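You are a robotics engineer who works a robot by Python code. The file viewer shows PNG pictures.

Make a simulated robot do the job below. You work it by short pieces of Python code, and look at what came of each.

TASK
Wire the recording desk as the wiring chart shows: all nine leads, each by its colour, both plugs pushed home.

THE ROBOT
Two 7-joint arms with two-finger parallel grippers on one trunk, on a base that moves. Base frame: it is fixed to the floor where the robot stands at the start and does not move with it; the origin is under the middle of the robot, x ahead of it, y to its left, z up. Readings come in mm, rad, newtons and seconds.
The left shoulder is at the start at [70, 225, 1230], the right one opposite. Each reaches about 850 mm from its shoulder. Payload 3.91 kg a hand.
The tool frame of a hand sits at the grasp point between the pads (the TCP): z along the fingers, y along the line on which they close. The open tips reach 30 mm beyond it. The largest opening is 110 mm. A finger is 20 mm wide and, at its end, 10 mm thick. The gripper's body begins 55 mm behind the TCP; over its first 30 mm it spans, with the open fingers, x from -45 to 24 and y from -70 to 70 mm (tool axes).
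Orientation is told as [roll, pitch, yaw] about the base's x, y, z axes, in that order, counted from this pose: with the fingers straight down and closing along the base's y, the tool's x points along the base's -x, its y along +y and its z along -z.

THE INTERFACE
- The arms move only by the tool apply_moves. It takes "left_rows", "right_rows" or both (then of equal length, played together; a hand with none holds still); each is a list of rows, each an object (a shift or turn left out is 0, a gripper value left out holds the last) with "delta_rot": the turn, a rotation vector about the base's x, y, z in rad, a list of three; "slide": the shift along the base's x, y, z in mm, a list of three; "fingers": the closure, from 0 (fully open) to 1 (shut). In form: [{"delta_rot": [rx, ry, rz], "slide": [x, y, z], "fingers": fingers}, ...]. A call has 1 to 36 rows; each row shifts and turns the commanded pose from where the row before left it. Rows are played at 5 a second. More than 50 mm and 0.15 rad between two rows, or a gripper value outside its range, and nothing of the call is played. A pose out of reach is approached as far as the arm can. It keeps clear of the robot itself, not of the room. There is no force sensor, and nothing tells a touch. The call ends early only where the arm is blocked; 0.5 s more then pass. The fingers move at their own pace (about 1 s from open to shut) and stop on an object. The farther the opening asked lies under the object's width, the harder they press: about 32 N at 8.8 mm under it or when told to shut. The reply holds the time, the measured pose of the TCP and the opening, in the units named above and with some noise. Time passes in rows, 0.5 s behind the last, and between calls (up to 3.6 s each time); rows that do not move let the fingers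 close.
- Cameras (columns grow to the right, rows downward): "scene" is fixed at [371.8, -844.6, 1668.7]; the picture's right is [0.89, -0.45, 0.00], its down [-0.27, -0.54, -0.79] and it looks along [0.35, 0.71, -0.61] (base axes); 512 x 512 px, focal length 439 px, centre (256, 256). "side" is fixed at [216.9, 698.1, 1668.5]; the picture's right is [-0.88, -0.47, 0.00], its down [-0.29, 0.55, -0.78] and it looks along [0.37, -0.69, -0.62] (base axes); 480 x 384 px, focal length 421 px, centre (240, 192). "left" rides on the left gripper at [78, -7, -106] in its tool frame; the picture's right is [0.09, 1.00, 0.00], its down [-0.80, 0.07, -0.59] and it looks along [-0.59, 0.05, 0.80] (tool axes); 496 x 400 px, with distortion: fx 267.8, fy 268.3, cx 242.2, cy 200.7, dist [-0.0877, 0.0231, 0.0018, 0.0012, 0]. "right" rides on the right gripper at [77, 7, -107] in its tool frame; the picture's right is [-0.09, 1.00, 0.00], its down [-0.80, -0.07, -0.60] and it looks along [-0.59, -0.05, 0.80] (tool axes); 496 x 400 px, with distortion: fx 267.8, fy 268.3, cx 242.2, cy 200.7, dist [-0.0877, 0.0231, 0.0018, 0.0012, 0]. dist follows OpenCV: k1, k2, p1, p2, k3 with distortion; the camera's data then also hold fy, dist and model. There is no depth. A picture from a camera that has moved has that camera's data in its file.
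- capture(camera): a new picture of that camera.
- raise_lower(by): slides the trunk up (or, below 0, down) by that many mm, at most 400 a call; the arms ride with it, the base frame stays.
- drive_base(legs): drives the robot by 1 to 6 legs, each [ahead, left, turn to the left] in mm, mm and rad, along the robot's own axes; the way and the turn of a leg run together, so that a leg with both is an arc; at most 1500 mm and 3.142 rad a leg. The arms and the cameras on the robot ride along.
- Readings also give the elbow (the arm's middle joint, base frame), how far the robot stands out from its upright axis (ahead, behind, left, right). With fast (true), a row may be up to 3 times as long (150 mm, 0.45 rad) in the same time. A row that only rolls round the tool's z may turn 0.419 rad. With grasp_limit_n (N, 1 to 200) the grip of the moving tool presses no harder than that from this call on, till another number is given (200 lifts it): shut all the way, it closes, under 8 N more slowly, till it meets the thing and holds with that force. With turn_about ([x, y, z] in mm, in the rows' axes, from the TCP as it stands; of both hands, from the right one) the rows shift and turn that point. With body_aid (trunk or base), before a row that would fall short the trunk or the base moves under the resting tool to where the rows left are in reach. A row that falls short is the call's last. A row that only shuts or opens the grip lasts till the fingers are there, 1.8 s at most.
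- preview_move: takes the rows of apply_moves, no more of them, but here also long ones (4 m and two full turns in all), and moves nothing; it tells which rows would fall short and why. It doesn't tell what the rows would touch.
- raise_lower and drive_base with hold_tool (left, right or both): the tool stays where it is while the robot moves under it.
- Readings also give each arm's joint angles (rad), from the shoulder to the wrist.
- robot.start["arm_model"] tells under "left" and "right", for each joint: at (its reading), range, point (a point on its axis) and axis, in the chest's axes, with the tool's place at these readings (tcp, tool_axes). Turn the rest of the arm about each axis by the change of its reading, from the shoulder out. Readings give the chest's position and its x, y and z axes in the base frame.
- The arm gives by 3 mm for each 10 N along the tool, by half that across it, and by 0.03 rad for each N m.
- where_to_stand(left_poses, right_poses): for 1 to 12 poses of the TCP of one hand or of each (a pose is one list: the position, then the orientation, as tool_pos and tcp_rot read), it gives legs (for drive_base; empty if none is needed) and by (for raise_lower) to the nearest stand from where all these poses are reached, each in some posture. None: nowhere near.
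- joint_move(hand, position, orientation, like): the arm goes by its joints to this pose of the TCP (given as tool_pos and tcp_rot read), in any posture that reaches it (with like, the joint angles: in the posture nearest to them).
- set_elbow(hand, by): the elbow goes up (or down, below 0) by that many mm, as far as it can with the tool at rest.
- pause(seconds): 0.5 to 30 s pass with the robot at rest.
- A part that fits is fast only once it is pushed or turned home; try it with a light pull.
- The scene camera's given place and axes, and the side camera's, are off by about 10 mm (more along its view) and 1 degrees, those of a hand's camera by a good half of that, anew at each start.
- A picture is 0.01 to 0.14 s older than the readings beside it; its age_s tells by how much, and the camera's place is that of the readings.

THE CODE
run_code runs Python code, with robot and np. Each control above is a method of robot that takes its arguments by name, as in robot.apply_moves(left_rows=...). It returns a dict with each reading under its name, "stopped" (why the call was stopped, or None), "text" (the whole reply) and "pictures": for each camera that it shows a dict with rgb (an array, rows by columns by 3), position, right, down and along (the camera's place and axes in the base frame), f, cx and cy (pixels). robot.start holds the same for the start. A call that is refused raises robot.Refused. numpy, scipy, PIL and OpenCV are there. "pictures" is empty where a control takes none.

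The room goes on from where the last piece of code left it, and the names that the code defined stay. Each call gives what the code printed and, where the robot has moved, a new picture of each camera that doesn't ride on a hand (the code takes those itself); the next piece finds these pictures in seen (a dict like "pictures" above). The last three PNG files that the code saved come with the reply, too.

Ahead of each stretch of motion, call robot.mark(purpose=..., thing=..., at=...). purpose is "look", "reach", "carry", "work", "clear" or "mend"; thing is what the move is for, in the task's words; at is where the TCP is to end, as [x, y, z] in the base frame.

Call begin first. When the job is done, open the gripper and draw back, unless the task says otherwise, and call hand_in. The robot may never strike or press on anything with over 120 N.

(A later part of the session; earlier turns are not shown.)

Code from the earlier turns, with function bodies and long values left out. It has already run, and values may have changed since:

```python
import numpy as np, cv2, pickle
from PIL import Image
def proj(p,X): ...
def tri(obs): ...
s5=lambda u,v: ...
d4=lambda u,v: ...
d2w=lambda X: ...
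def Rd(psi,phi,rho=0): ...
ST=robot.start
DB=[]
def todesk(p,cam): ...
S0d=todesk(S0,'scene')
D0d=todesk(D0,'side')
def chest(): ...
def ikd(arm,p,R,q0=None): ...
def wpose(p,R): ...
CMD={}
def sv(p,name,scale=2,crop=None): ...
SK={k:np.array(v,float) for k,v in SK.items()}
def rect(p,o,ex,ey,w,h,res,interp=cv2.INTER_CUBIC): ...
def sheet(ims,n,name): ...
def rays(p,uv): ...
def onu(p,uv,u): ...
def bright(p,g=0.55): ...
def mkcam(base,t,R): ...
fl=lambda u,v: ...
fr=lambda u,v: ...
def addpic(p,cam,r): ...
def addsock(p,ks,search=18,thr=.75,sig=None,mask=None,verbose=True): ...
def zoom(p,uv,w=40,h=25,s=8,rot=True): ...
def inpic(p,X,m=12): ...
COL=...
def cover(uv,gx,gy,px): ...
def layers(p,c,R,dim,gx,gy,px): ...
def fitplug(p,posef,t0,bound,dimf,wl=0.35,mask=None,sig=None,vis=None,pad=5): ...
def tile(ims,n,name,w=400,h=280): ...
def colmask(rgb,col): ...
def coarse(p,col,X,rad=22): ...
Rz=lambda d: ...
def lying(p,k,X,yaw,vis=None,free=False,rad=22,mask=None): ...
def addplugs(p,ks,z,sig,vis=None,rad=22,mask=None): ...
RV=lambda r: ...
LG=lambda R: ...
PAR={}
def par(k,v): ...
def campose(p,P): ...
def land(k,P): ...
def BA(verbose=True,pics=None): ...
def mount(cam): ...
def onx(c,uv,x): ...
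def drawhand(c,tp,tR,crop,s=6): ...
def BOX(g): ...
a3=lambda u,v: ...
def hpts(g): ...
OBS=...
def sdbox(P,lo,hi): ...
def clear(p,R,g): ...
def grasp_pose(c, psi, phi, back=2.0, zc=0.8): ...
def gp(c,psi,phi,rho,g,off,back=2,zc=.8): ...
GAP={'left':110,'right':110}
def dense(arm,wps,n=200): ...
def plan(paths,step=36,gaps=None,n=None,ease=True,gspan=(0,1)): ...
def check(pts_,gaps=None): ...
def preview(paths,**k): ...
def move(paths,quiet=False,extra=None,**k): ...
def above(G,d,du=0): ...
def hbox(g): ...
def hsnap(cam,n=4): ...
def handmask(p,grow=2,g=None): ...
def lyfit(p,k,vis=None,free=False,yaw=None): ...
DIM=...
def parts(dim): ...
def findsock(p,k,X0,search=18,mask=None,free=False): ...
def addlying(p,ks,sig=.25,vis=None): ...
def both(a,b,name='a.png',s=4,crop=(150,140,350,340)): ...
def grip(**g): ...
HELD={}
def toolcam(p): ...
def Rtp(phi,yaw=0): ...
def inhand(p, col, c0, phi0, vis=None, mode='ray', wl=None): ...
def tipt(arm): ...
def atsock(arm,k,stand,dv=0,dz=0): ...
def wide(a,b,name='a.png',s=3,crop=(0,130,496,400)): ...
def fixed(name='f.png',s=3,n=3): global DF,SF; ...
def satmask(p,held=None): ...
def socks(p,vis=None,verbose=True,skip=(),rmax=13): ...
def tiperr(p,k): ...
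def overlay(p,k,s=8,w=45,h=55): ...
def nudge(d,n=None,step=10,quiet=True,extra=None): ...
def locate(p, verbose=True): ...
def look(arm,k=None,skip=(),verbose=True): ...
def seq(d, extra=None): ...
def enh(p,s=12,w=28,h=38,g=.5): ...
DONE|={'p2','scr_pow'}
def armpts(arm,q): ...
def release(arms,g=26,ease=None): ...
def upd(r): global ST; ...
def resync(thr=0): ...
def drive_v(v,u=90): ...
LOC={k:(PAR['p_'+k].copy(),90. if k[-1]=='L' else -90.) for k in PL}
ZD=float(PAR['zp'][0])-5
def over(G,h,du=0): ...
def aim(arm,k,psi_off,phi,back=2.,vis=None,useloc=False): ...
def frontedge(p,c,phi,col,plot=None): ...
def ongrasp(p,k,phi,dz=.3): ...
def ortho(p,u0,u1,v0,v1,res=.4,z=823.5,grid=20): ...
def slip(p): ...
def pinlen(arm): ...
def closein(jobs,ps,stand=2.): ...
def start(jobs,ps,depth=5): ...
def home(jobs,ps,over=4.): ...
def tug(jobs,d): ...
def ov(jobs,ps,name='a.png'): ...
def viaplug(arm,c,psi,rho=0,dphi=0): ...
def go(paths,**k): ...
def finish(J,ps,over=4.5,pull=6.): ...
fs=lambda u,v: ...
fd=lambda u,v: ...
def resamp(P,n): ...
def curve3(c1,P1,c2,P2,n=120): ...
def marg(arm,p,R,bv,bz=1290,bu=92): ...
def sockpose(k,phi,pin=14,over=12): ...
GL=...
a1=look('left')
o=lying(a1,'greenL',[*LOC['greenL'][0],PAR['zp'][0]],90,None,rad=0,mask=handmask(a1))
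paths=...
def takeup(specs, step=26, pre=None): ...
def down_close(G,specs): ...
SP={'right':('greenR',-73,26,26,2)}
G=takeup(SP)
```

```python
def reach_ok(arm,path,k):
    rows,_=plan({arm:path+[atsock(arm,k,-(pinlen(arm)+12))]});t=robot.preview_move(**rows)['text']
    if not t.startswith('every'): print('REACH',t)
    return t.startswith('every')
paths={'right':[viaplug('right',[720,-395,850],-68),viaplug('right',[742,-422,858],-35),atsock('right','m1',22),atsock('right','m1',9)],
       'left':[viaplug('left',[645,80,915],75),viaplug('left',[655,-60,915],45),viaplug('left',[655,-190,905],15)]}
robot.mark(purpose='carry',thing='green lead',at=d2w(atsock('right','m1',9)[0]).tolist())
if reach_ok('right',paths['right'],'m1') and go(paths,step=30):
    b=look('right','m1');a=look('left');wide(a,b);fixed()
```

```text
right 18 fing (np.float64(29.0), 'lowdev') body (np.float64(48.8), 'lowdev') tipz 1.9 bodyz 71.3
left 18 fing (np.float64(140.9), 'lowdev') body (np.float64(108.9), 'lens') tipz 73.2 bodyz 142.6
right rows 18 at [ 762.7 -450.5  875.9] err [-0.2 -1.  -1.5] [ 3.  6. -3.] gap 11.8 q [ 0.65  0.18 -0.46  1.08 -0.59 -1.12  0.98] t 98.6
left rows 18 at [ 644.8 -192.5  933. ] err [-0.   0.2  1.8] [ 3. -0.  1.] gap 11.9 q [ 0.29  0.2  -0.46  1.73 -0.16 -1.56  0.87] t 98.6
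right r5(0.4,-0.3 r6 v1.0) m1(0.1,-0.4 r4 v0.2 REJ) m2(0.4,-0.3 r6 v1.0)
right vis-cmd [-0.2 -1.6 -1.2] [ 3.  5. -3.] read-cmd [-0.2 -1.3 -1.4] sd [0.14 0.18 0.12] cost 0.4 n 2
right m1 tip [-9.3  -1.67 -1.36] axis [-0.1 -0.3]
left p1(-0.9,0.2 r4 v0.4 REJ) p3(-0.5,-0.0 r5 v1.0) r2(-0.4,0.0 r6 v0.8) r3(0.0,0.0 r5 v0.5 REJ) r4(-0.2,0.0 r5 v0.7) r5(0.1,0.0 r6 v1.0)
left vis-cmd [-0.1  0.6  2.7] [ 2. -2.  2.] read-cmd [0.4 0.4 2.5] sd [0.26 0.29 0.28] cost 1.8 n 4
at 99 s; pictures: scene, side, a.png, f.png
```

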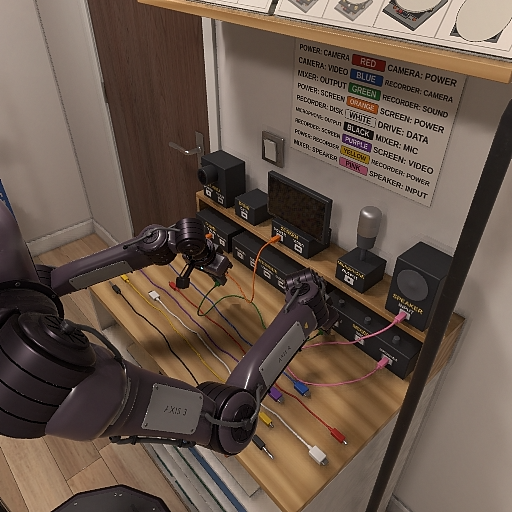

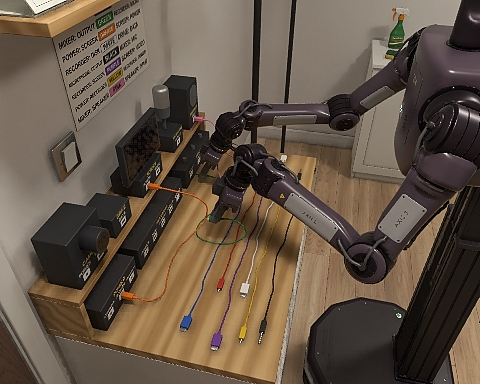

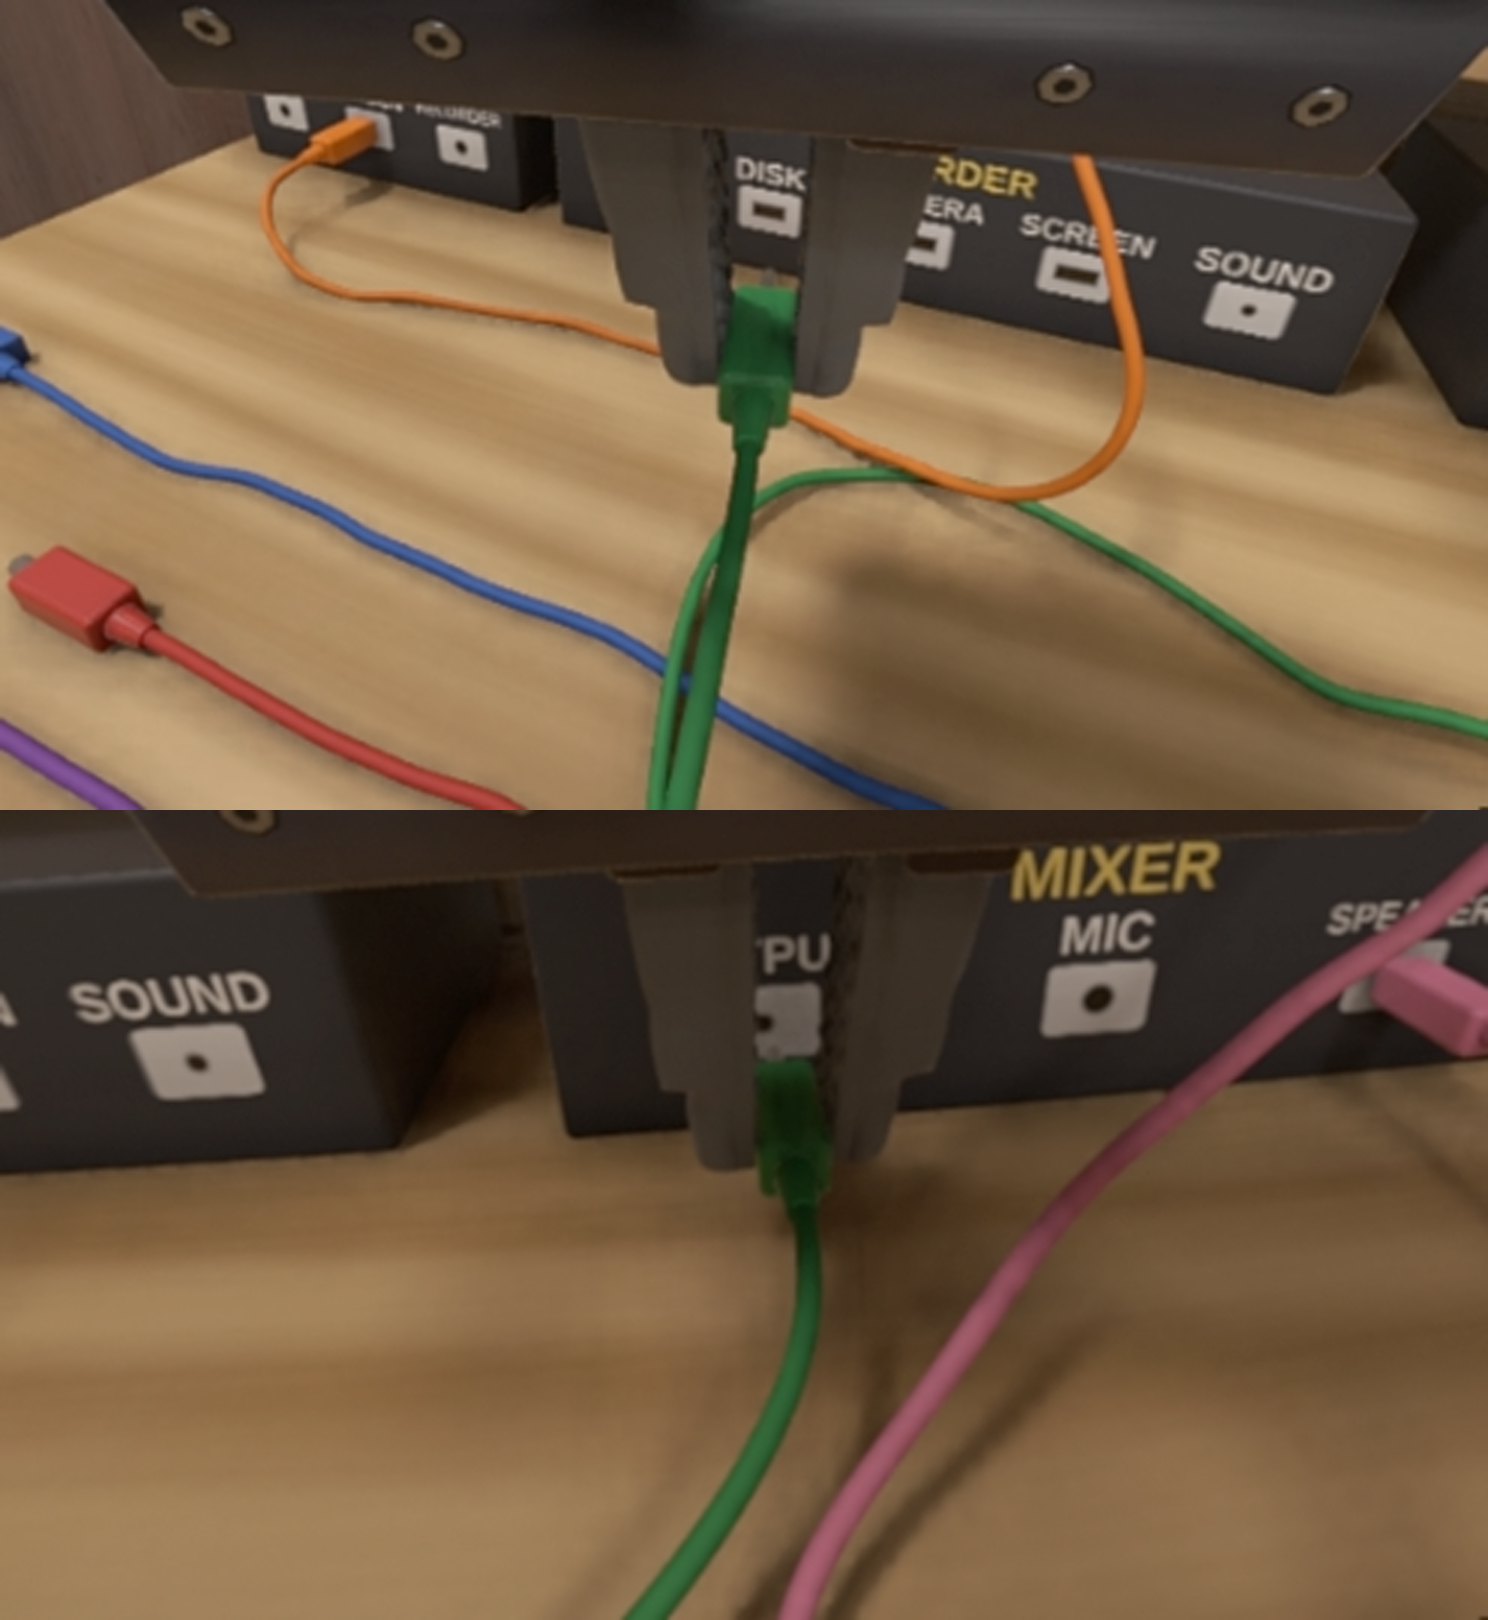

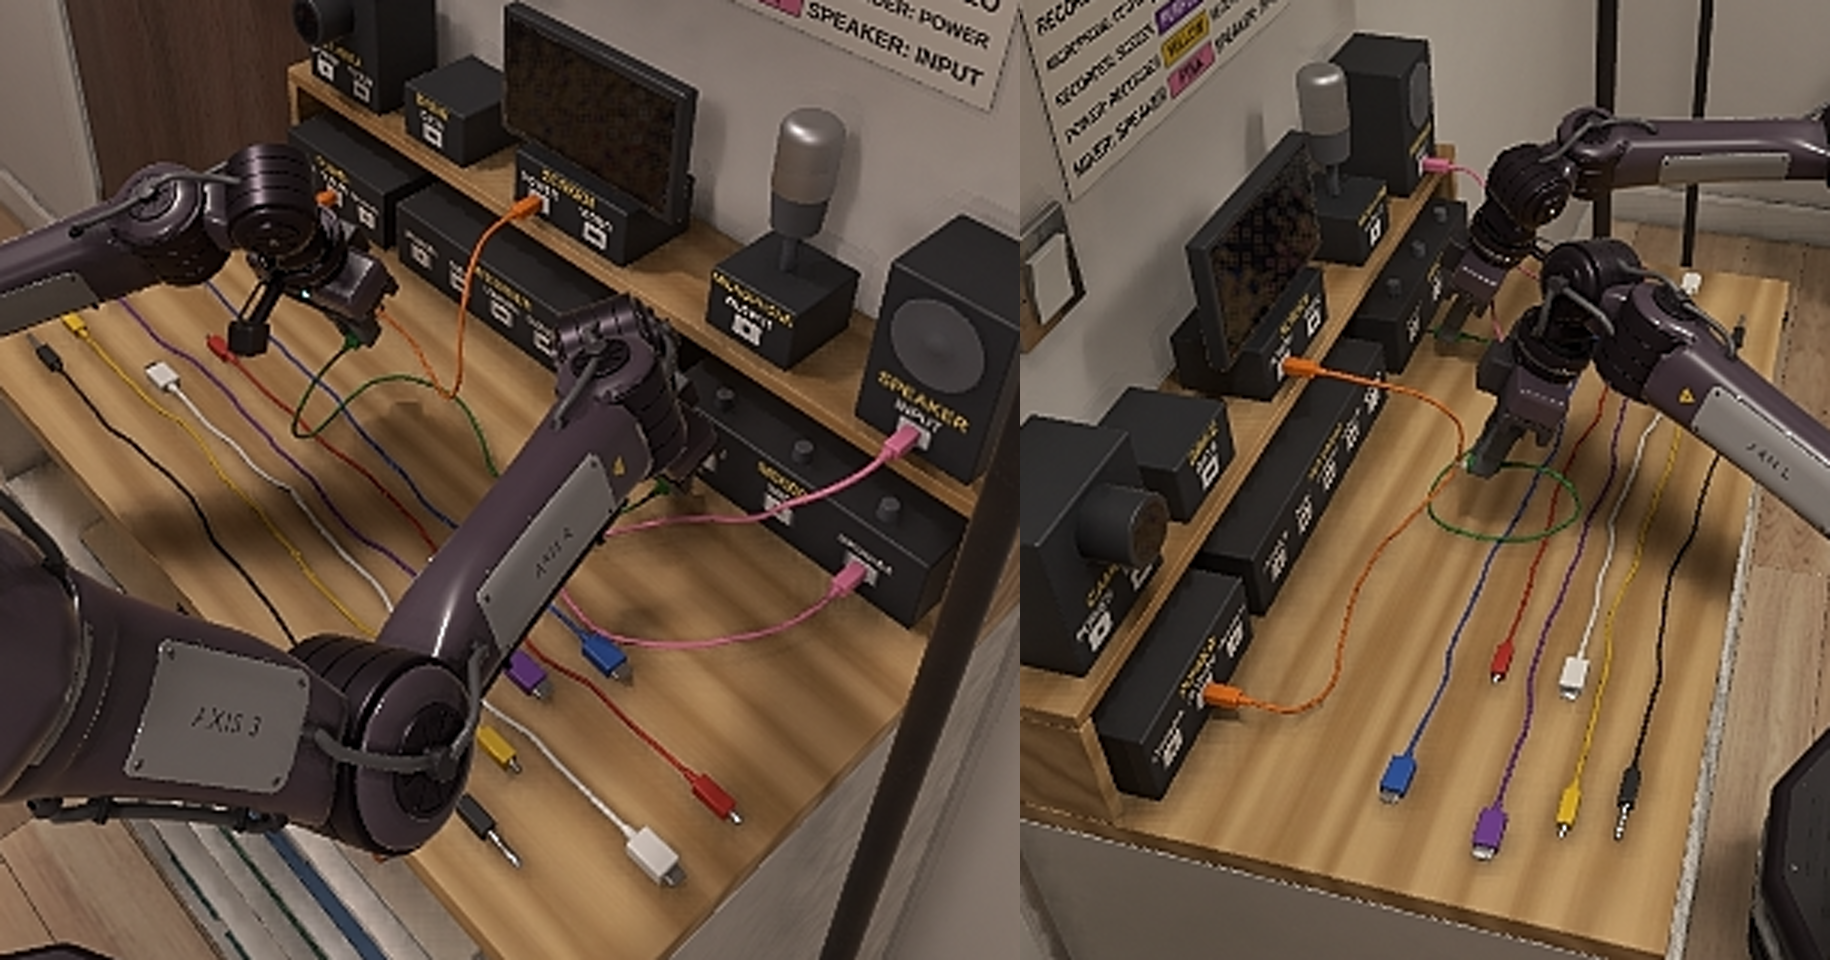

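```python
def insert(J,ps,over=4.5,stand=2.):
    thing=HELD[list(J)[0]]['col']+' lead';a0=list(J)[0]
    robot.mark(purpose='work',thing=thing,at=d2w(atsock(a0,J[a0],-pinlen(a0))[0]).tolist())
    ps=closein(J,ps,stand);base={a_:(p['vp']-p['cmd'][0]) for a_,p in ps.items()};ims=[overlay(ps[a_],k) for a_,k in J.items()]
    for a_,p in ps.items(): print(a_,'base lag',base[a_].round(1),'slip',slip(p))
    ps=start(J,ps)
    if not all(p['err'][0]>2.4 for p in ps.values()):
        print('NOT ENTERED?');Image.fromarray(np.hstack(ims+[overlay(ps[a_],k) for a_,k in J.items()])).save('a.png');return ps,base,False
    return seat(J,ps,base,over,ims)
def seat(J,ps,base,over=4.5,ims=()):
    ps=home(J,ps,over);ok=all(ps[a_]['err'][0]>pinlen(a_)-1.3 for a_ in J)
    press={a_:base[a_][0]-(p['vp']-p['cmd'][0])[0] for a_,p in ps.items()};print('pressed by',{k:round(v,1) for k,v in press.items()})
    ok=ok and min(press.values())>2
    if ok:
        d0={a_:ps[a_]['err'][0] for a_ in J};ps=tug(J,{a_:press[a_]+2.2 for a_ in J})
        for a_ in J: print(a_,'depth change under pull',round(ps[a_]['err'][0]-d0[a_],2));ok&=ps[a_]['err'][0]-d0[a_]>-.7
    else: print('NOT HOME?')
    Image.fromarray(np.hstack((list(ims) if len(J)==1 else [])+[overlay(ps[a_],k) for a_,k in J.items()])).save('a.png');return ps,base,ok
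J={'right':'m1'};ps,base,ok=insert(J,{'right':b});print(ok)
```

```text
right m1 tip [-1.9  -0.35  0.15] axis [-0.1 -0.3]
right base lag [-0.1 -2.  -1. ] slip 0.02
right m1 tip [ 4.06 -0.07  0.08] axis [-0.2 -0.4]
right slip -0.04 lag [-1.  -1.9 -0.8] [ 2.  7. -5.]
right m1 tip [14.11 -0.15 -0.03] axis [-0.1 -0.6]
right HOME slip 0.01 lag [-5.  -2.  -0.8] [-1. 10. -3.]
pressed by {'right': np.float64(5.0)}
right m1 tip [14.09 -0.15  0.08] axis [-0.3  0. ]
right TUG slip -0.13 lag [ 1.8 -1.9 -1.2] [ 1. -0. -6.]
right depth change under pull -0.02
True
at 102 s; pictures: scene, side, a.png
```

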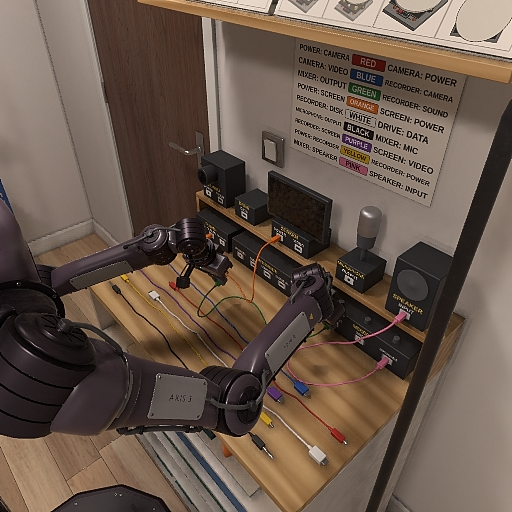

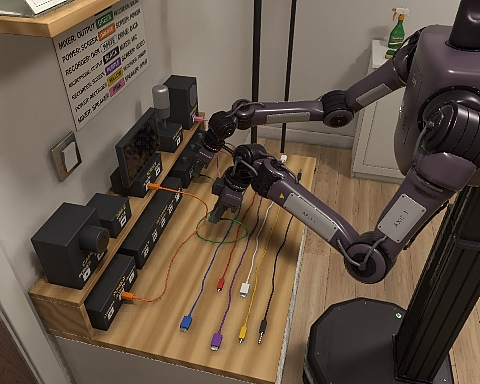

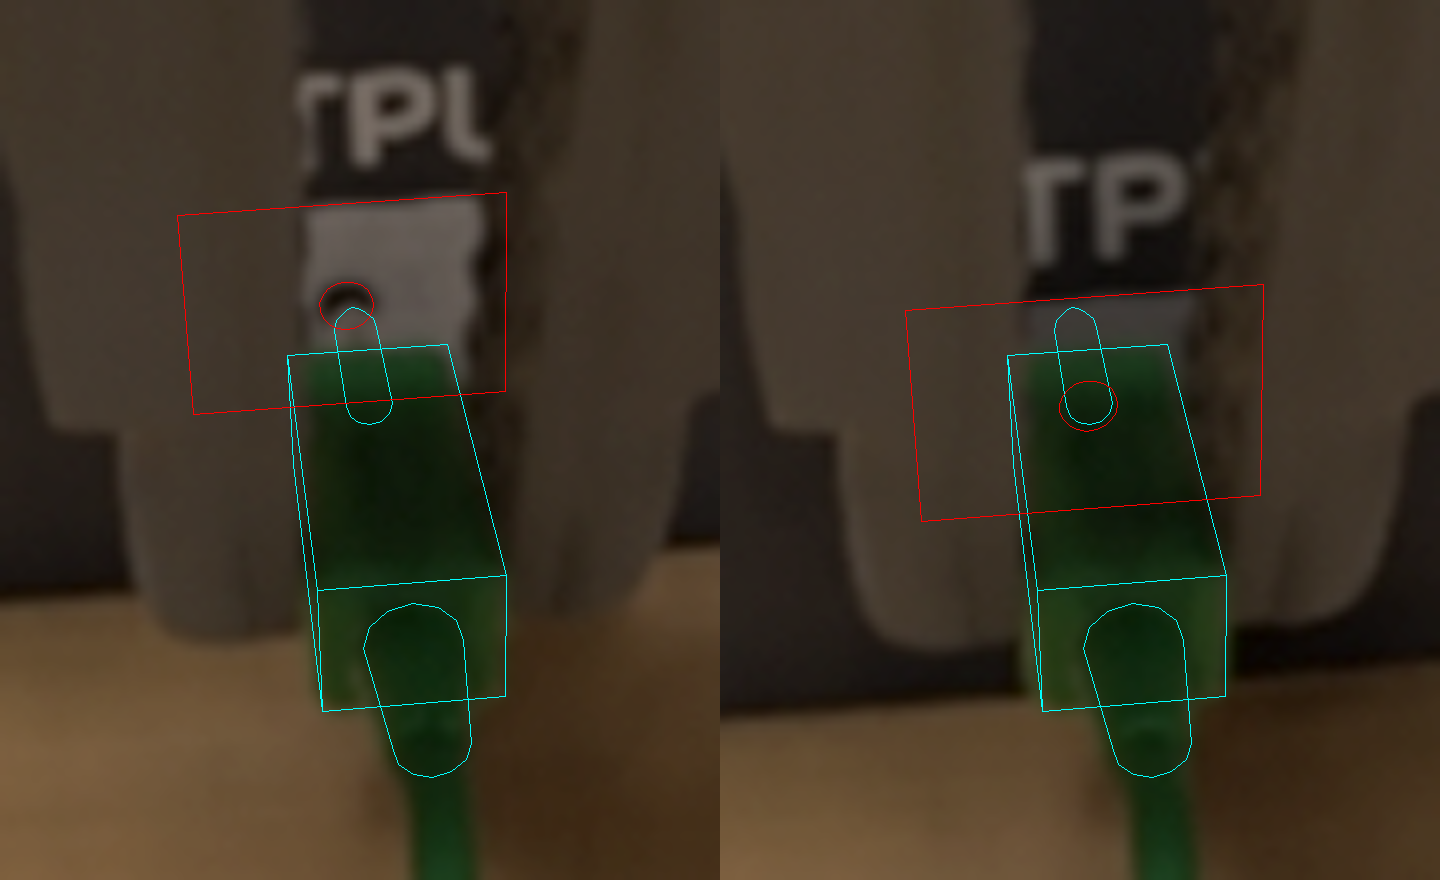

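```python
def letgo(J,ps,base,g=26,nxt=None):
    a0=list(J)[0];robot.mark(purpose='clear',thing=HELD[a0]['col']+' lead',at=d2w(nxt if nxt is not None else above(CMD[a0],40)[0]).tolist())
    DONE.update(J.values());release(list(J),g,{a_:np.clip((ps[a_]['vp']-ps[a_]['cmd'][0])-base[a_],-2.5,2.5) for a_ in J})
letgo(J,ps,base)
paths={'right':[above(CMD['right'],45),(np.array([700,-490,990]),Rd(-15,28)),(np.array([625,-560,1000]),Rd(-45,30))],
       'left':[viaplug('left',[652,-255,895],8),viaplug('left',[690,-312,878],2),atsock('left','r5',35),atsock('left','r5',9)]}
robot.mark(purpose='carry',thing='green lead',at=d2w(atsock('left','r5',9)[0]).tolist())
if reach_ok('left',paths['left'],'r5') and go(paths,step=28):
    a=look('left','r5');b=look('right');wide(a,b);fixed()
```

```text
right gap 25.8
right 14 fing (np.float64(5.8), 'lowdev') body (np.float64(37.9), 'shelf') tipz 25.4 bodyz 94.8
left 14 fing (np.float64(26.1), 'lowdev') body (np.float64(58.2), 'shelf') tipz 23.5 bodyz 92.9
right rows 14 at [ 624.5 -560.3  996.8] err [-0.5 -0.3 -3.2] [-2.  2.  1.] gap 25.8 q [ 0.28  0.23 -0.16  1.88 -0.6  -1.85  1.48] t 107.7
left rows 14 at [ 765.3 -318.9  877.2] err [-0.5  0.8  0.8] [ 4. -2.  1.] gap 11.8 q [ 0.75 -0.12 -0.61  0.84 -0.17 -1.14  0.76] t 107.7
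left r2(2.3,-0.8 r6 v0.5) r3(1.8,-0.7 r8 v1.0) r4(1.4,-0.7 r8 v1.0) r5(1.0,-0.7 r6 v0.3)
left vis-cmd [ 0.2 -0.1  0.8] [ 4. -1.  1.] read-cmd [-0.7  0.8  0.7] sd [0.31 0.16 0.22] cost 3.8 n 4
left r5 tip [-8.8   0.01  0.8 ] axis [0.1 0.1]
right m2(0.3,-0.1 r5 v1.0)
right vis-cmd [-0.1 -0.8 -2.4] [-2.  1.  2.] read-cmd [-0.1 -0.5 -2.5] sd [0.59 0.35 0.5 ] cost 0.2 n 1
at 108 s; pictures: scene, side, a.png, f.png
```

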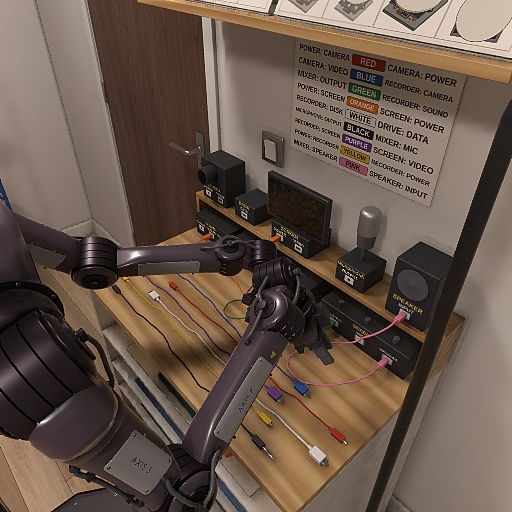

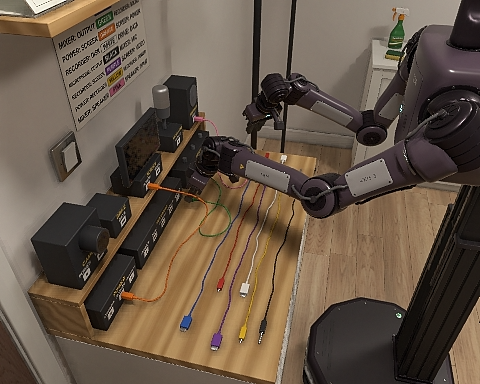

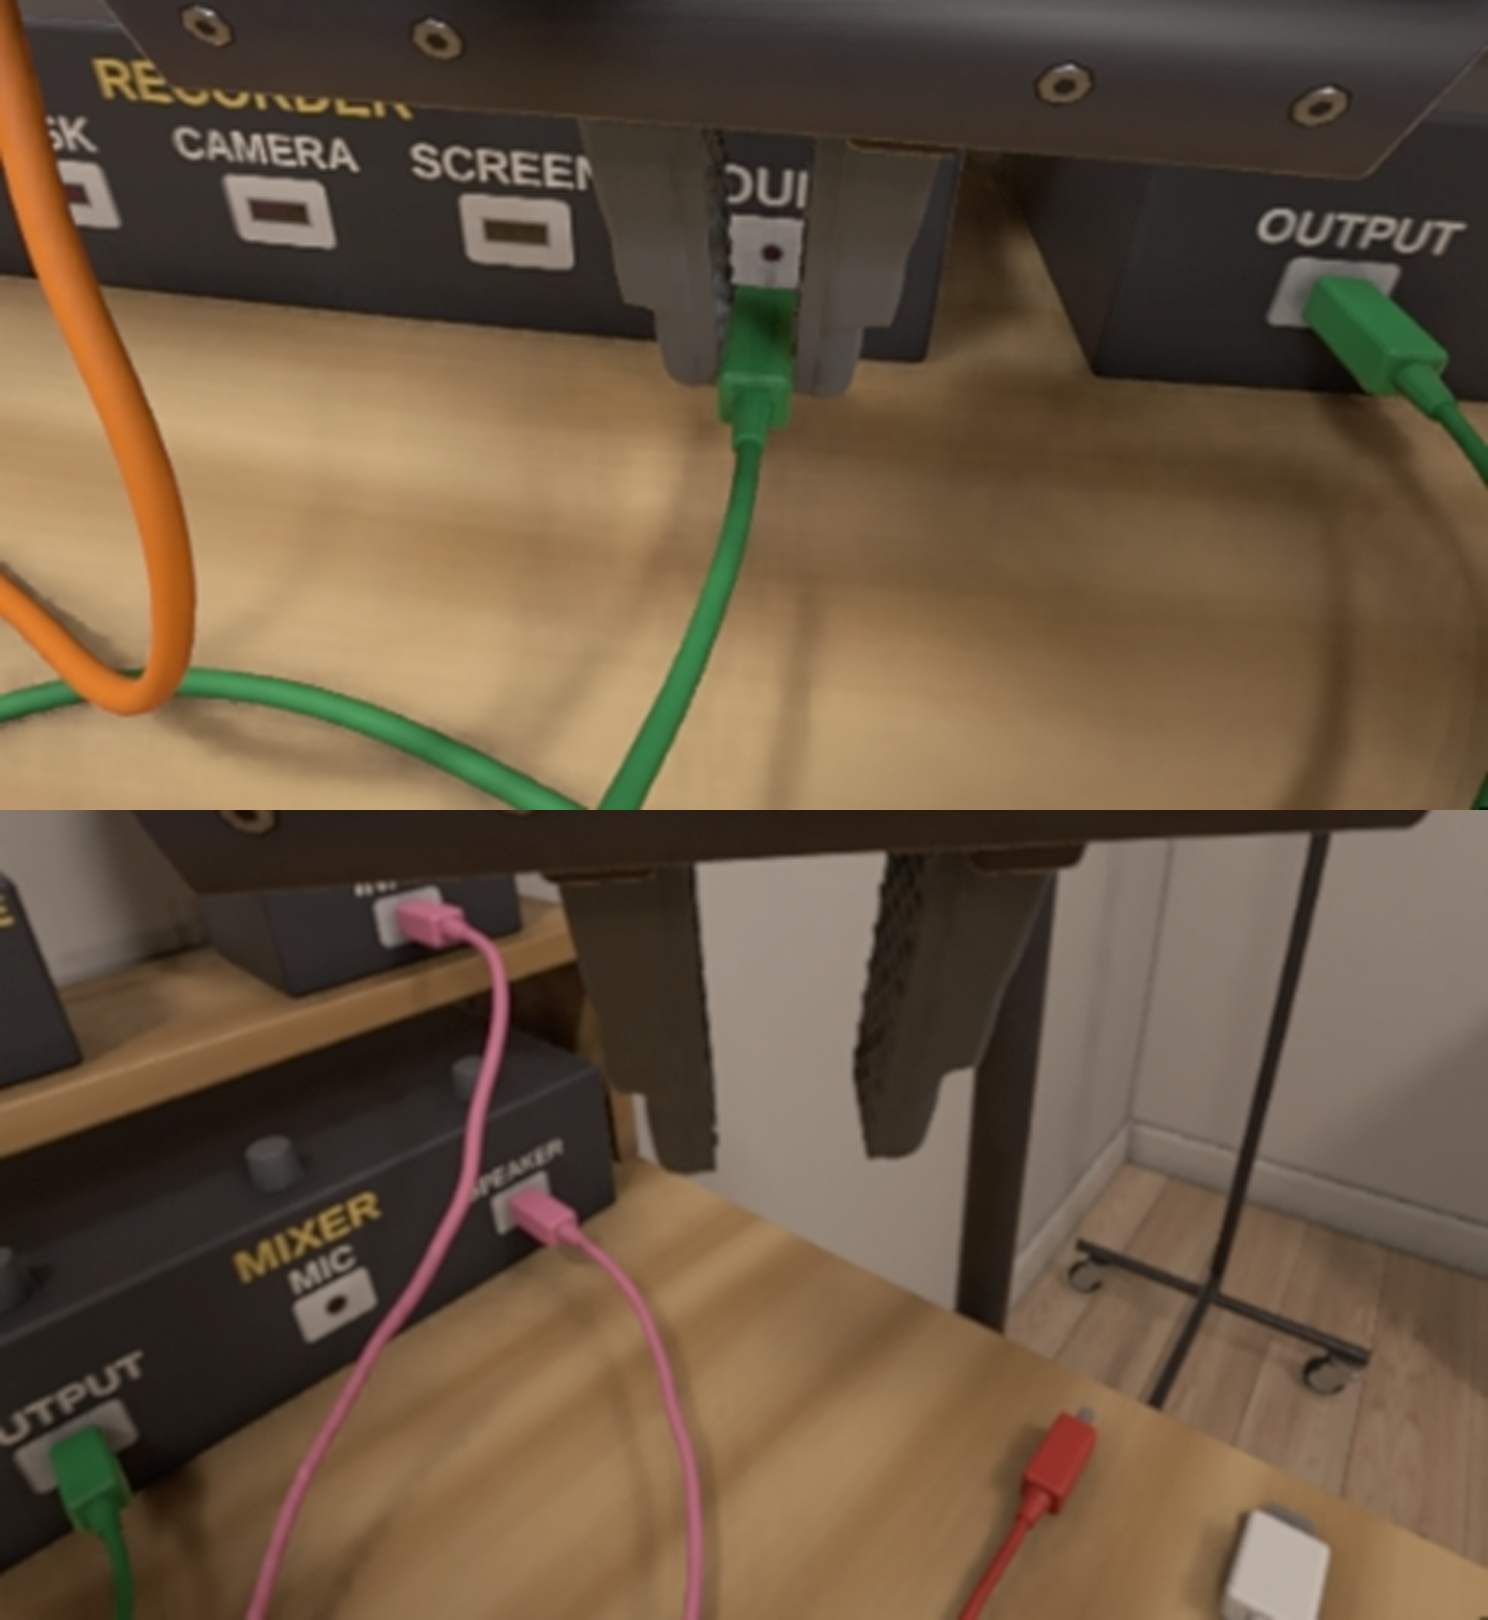

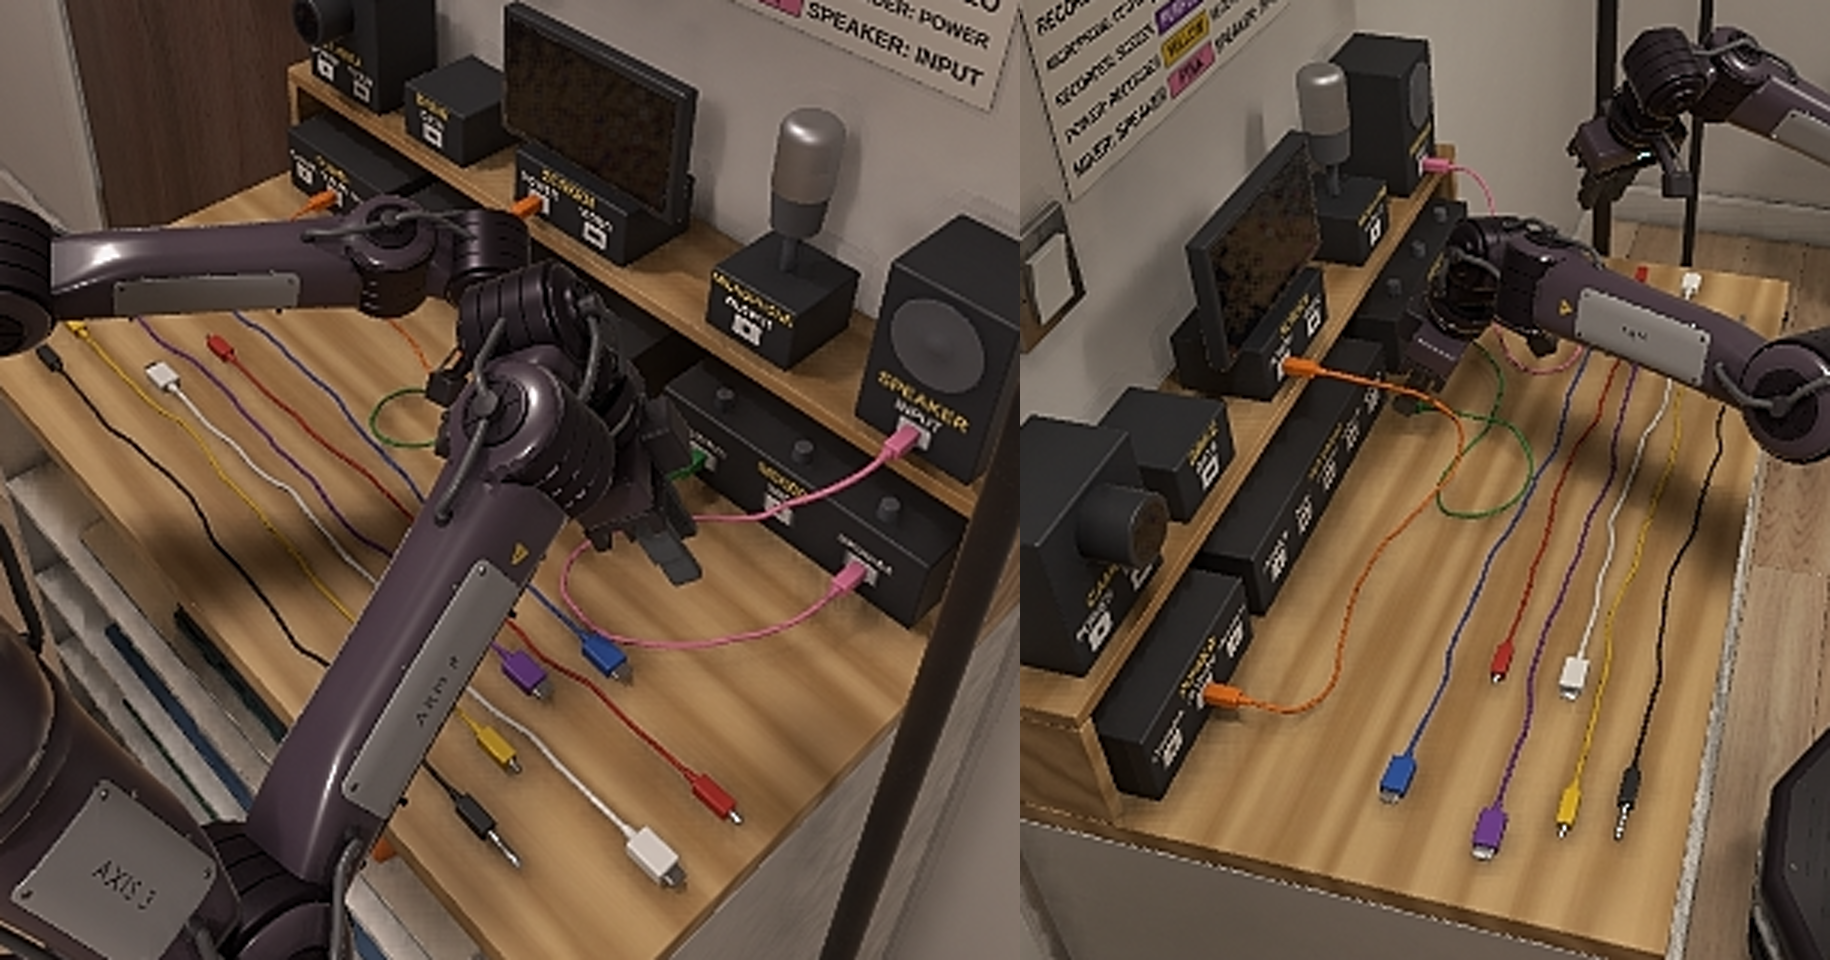

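```python
J={'left':'r5'};ps,base,ok=insert(J,{'left':a});print(ok)
```

```text
left r5 tip [-1.45 -0.06 -0.04] axis [0.1 0.1]
left base lag [ 0.7 -0.3  0.7] slip -0.01
left r5 tip [3.77 0.22 0.44] axis [ 0. -0.]
left slip -0.21 lag [-0.5  0.   1.2] [5. 0. 0.]
left r5 tip [13.91  0.27  0.32] axis [-0.  -0.4]
left HOME slip -0.13 lag [-4.7  0.1  1.4] [ 6.  8. -1.]
pressed by {'left': np.float64(5.4)}
left r5 tip [13.81  0.23  0.47] axis [0.1 0.2]
left TUG slip -0.15 lag [2.5 0.  1.1] [ 4. -3.  2.]
left depth change under pull -0.1
True
at 112 s; pictures: scene, side, a.png
```

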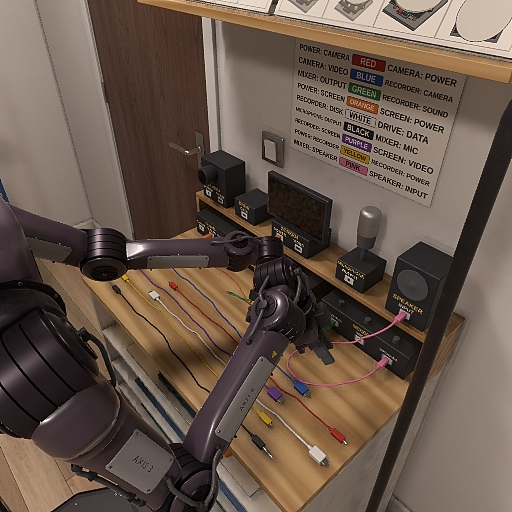

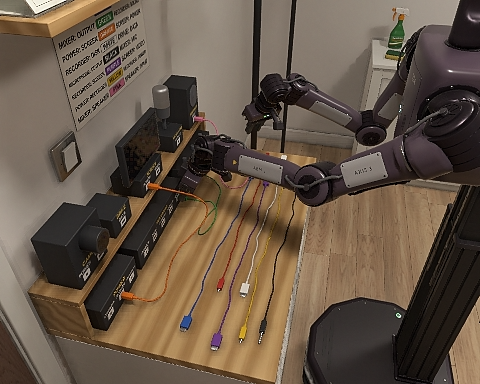

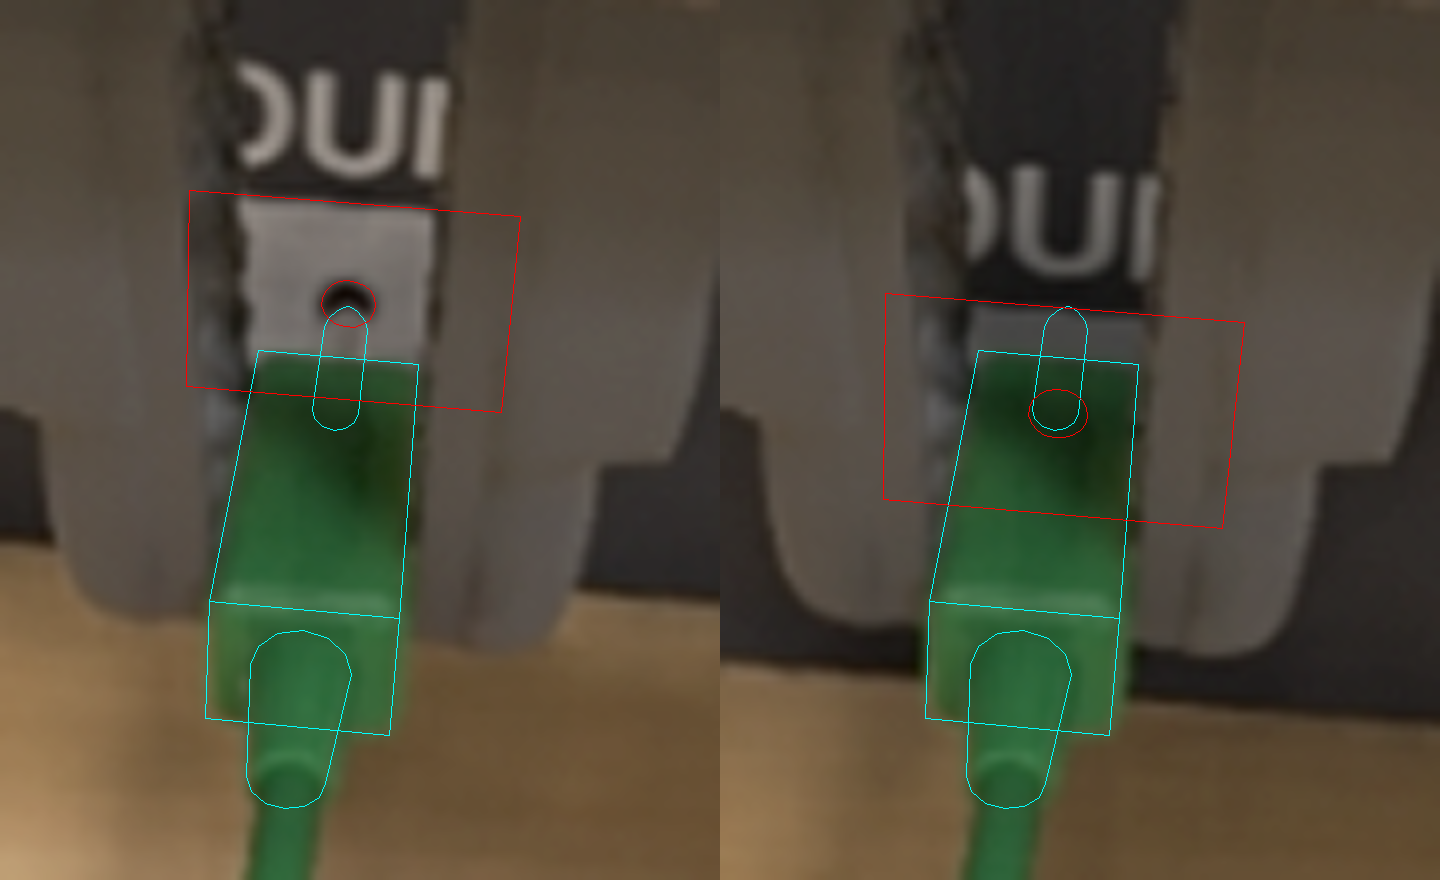

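```python
Image.fromarray(np.vstack([ortho(DB[1],430,680,-690,-130,.42),ortho(DB[0],430,680,-400,160,.42)])).save('a.png')
print('lens',tri([(S0d,s5(88,180)),(D0d,d4(370,720))]))
im=cv2.resize(D0d['rgb'][190:290,30:130],None,fx=8,fy=8,interpolation=cv2.INTER_CUBIC);im2=cv2.resize(S0d['rgb'][140:215,185:260],None,fx=800/75,fy=800/75,interpolation=cv2.INTER_CUBIC)
an=np.linspace(0,2*np.pi,30)
for u in(810,849):
    P=np.c_[np.full(30,u),85.5+22*np.cos(an),1053+22*np.sin(an)]
    cv2.polylines(im,[((proj(D0d,P)-[30,190]+.5)*8).astype(np.int32)],True,(0,255,0));cv2.polylines(im2,[((proj(S0d,P)-[185,140]+.5)*800/75).astype(np.int32)],True,(0,255,0))
Image.fromarray(np.hstack([im,im2])).save('b.png')
OBS['lens']=([809,62,1030],[850,109,1077])
for phi in(30,35,38,41,44):
    for back in(2,5):
        p,R=grasp_pose([0,0],0,phi,back,0);c=(np.array([0,0,ZD+5])-p)@R
        print(phi,back,clear(SK['cam_vid']-[15,0,0]-R@c,R,20),clear(SK['cam_pow']-[15,0,0]-R@c,R,12)['body'],'cam over desk',clear(p+[600,0,0],R,20)['bodyz'])
```

```text
lens (array([ 810.34 ,   85.292, 1053.616]), [array([-0.2,  0.2]), array([-0.3, -0.2])])
30 2 {'fing': (np.float64(-1.2), 'lens'), 'body': (np.float64(-9.3), 'lens'), 'tipz': np.float64(143.8), 'bodyz': np.float64(205.0)} (np.float64(-9.3), 'lens') cam over desk 61.3
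30 5 {'fing': (np.float64(0.2), 'lens'), 'body': (np.float64(-9.3), 'lens'), 'tipz': np.float64(143.8), 'bodyz': np.float64(205.0)} (np.float64(-9.3), 'lens') cam over desk 61.3
35 2 {'fing': (np.float64(1.8), 'lens'), 'body': (np.float64(-7.4), 'lens'), 'tipz': np.float64(143.8), 'bodyz': np.float64(192.3)} (np.float64(-7.3), 'lens') cam over desk 48.5
35 5 {'fing': (np.float64(3.9), 'lens'), 'body': (np.float64(-5.8), 'lens'), 'tipz': np.float64(143.8), 'bodyz': np.float64(192.3)} (np.float64(-5.8), 'lens') cam over desk 48.5
38 2 {'fing': (np.float64(3.9), 'lens'), 'body': (np.float64(-6.2), 'lens'), 'tipz': np.float64(143.8), 'bodyz': np.float64(184.4)} (np.float64(-6.2), 'lens') cam over desk 40.6
38 5 {'fing': (np.float64(6.4), 'lens'), 'body': (np.float64(-5.9), 'lens'), 'tipz': np.float64(143.8), 'bodyz': np.float64(184.4)} (np.float64(-5.9), 'lens') cam over desk 40.6
41 2 {'fing': (np.float64(3.7), 'camera'), 'body': (np.float64(-4.5), 'lens'), 'tipz': np.float64(143.8), 'bodyz': np.float64(176.5)} (np.float64(-4.4), 'lens') cam over desk 32.7
41 5 {'fing': (np.float64(6.7), 'camera'), 'body': (np.float64(-1.5), 'lens'), 'tipz': np.float64(143.8), 'bodyz': np.float64(176.5)} (np.float64(-1.4), 'lens') cam over desk 32.7
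44 2 {'fing': (np.float64(3.4), 'camera'), 'body': (np.float64(-0.0), 'lens'), 'tipz': np.float64(143.8), 'bodyz': np.float64(168.4)} (np.float64(0.1), 'lens') cam over desk 24.6
44 5 {'fing': (np.float64(6.4), 'camera'), 'body': (np.float64(3.0), 'lens'), 'tipz': np.float64(143.8), 'bodyz': np.float64(168.4)} (np.float64(3.1), 'lens') cam over desk 24.6
at 112 s; pictures: a.png, b.png
```

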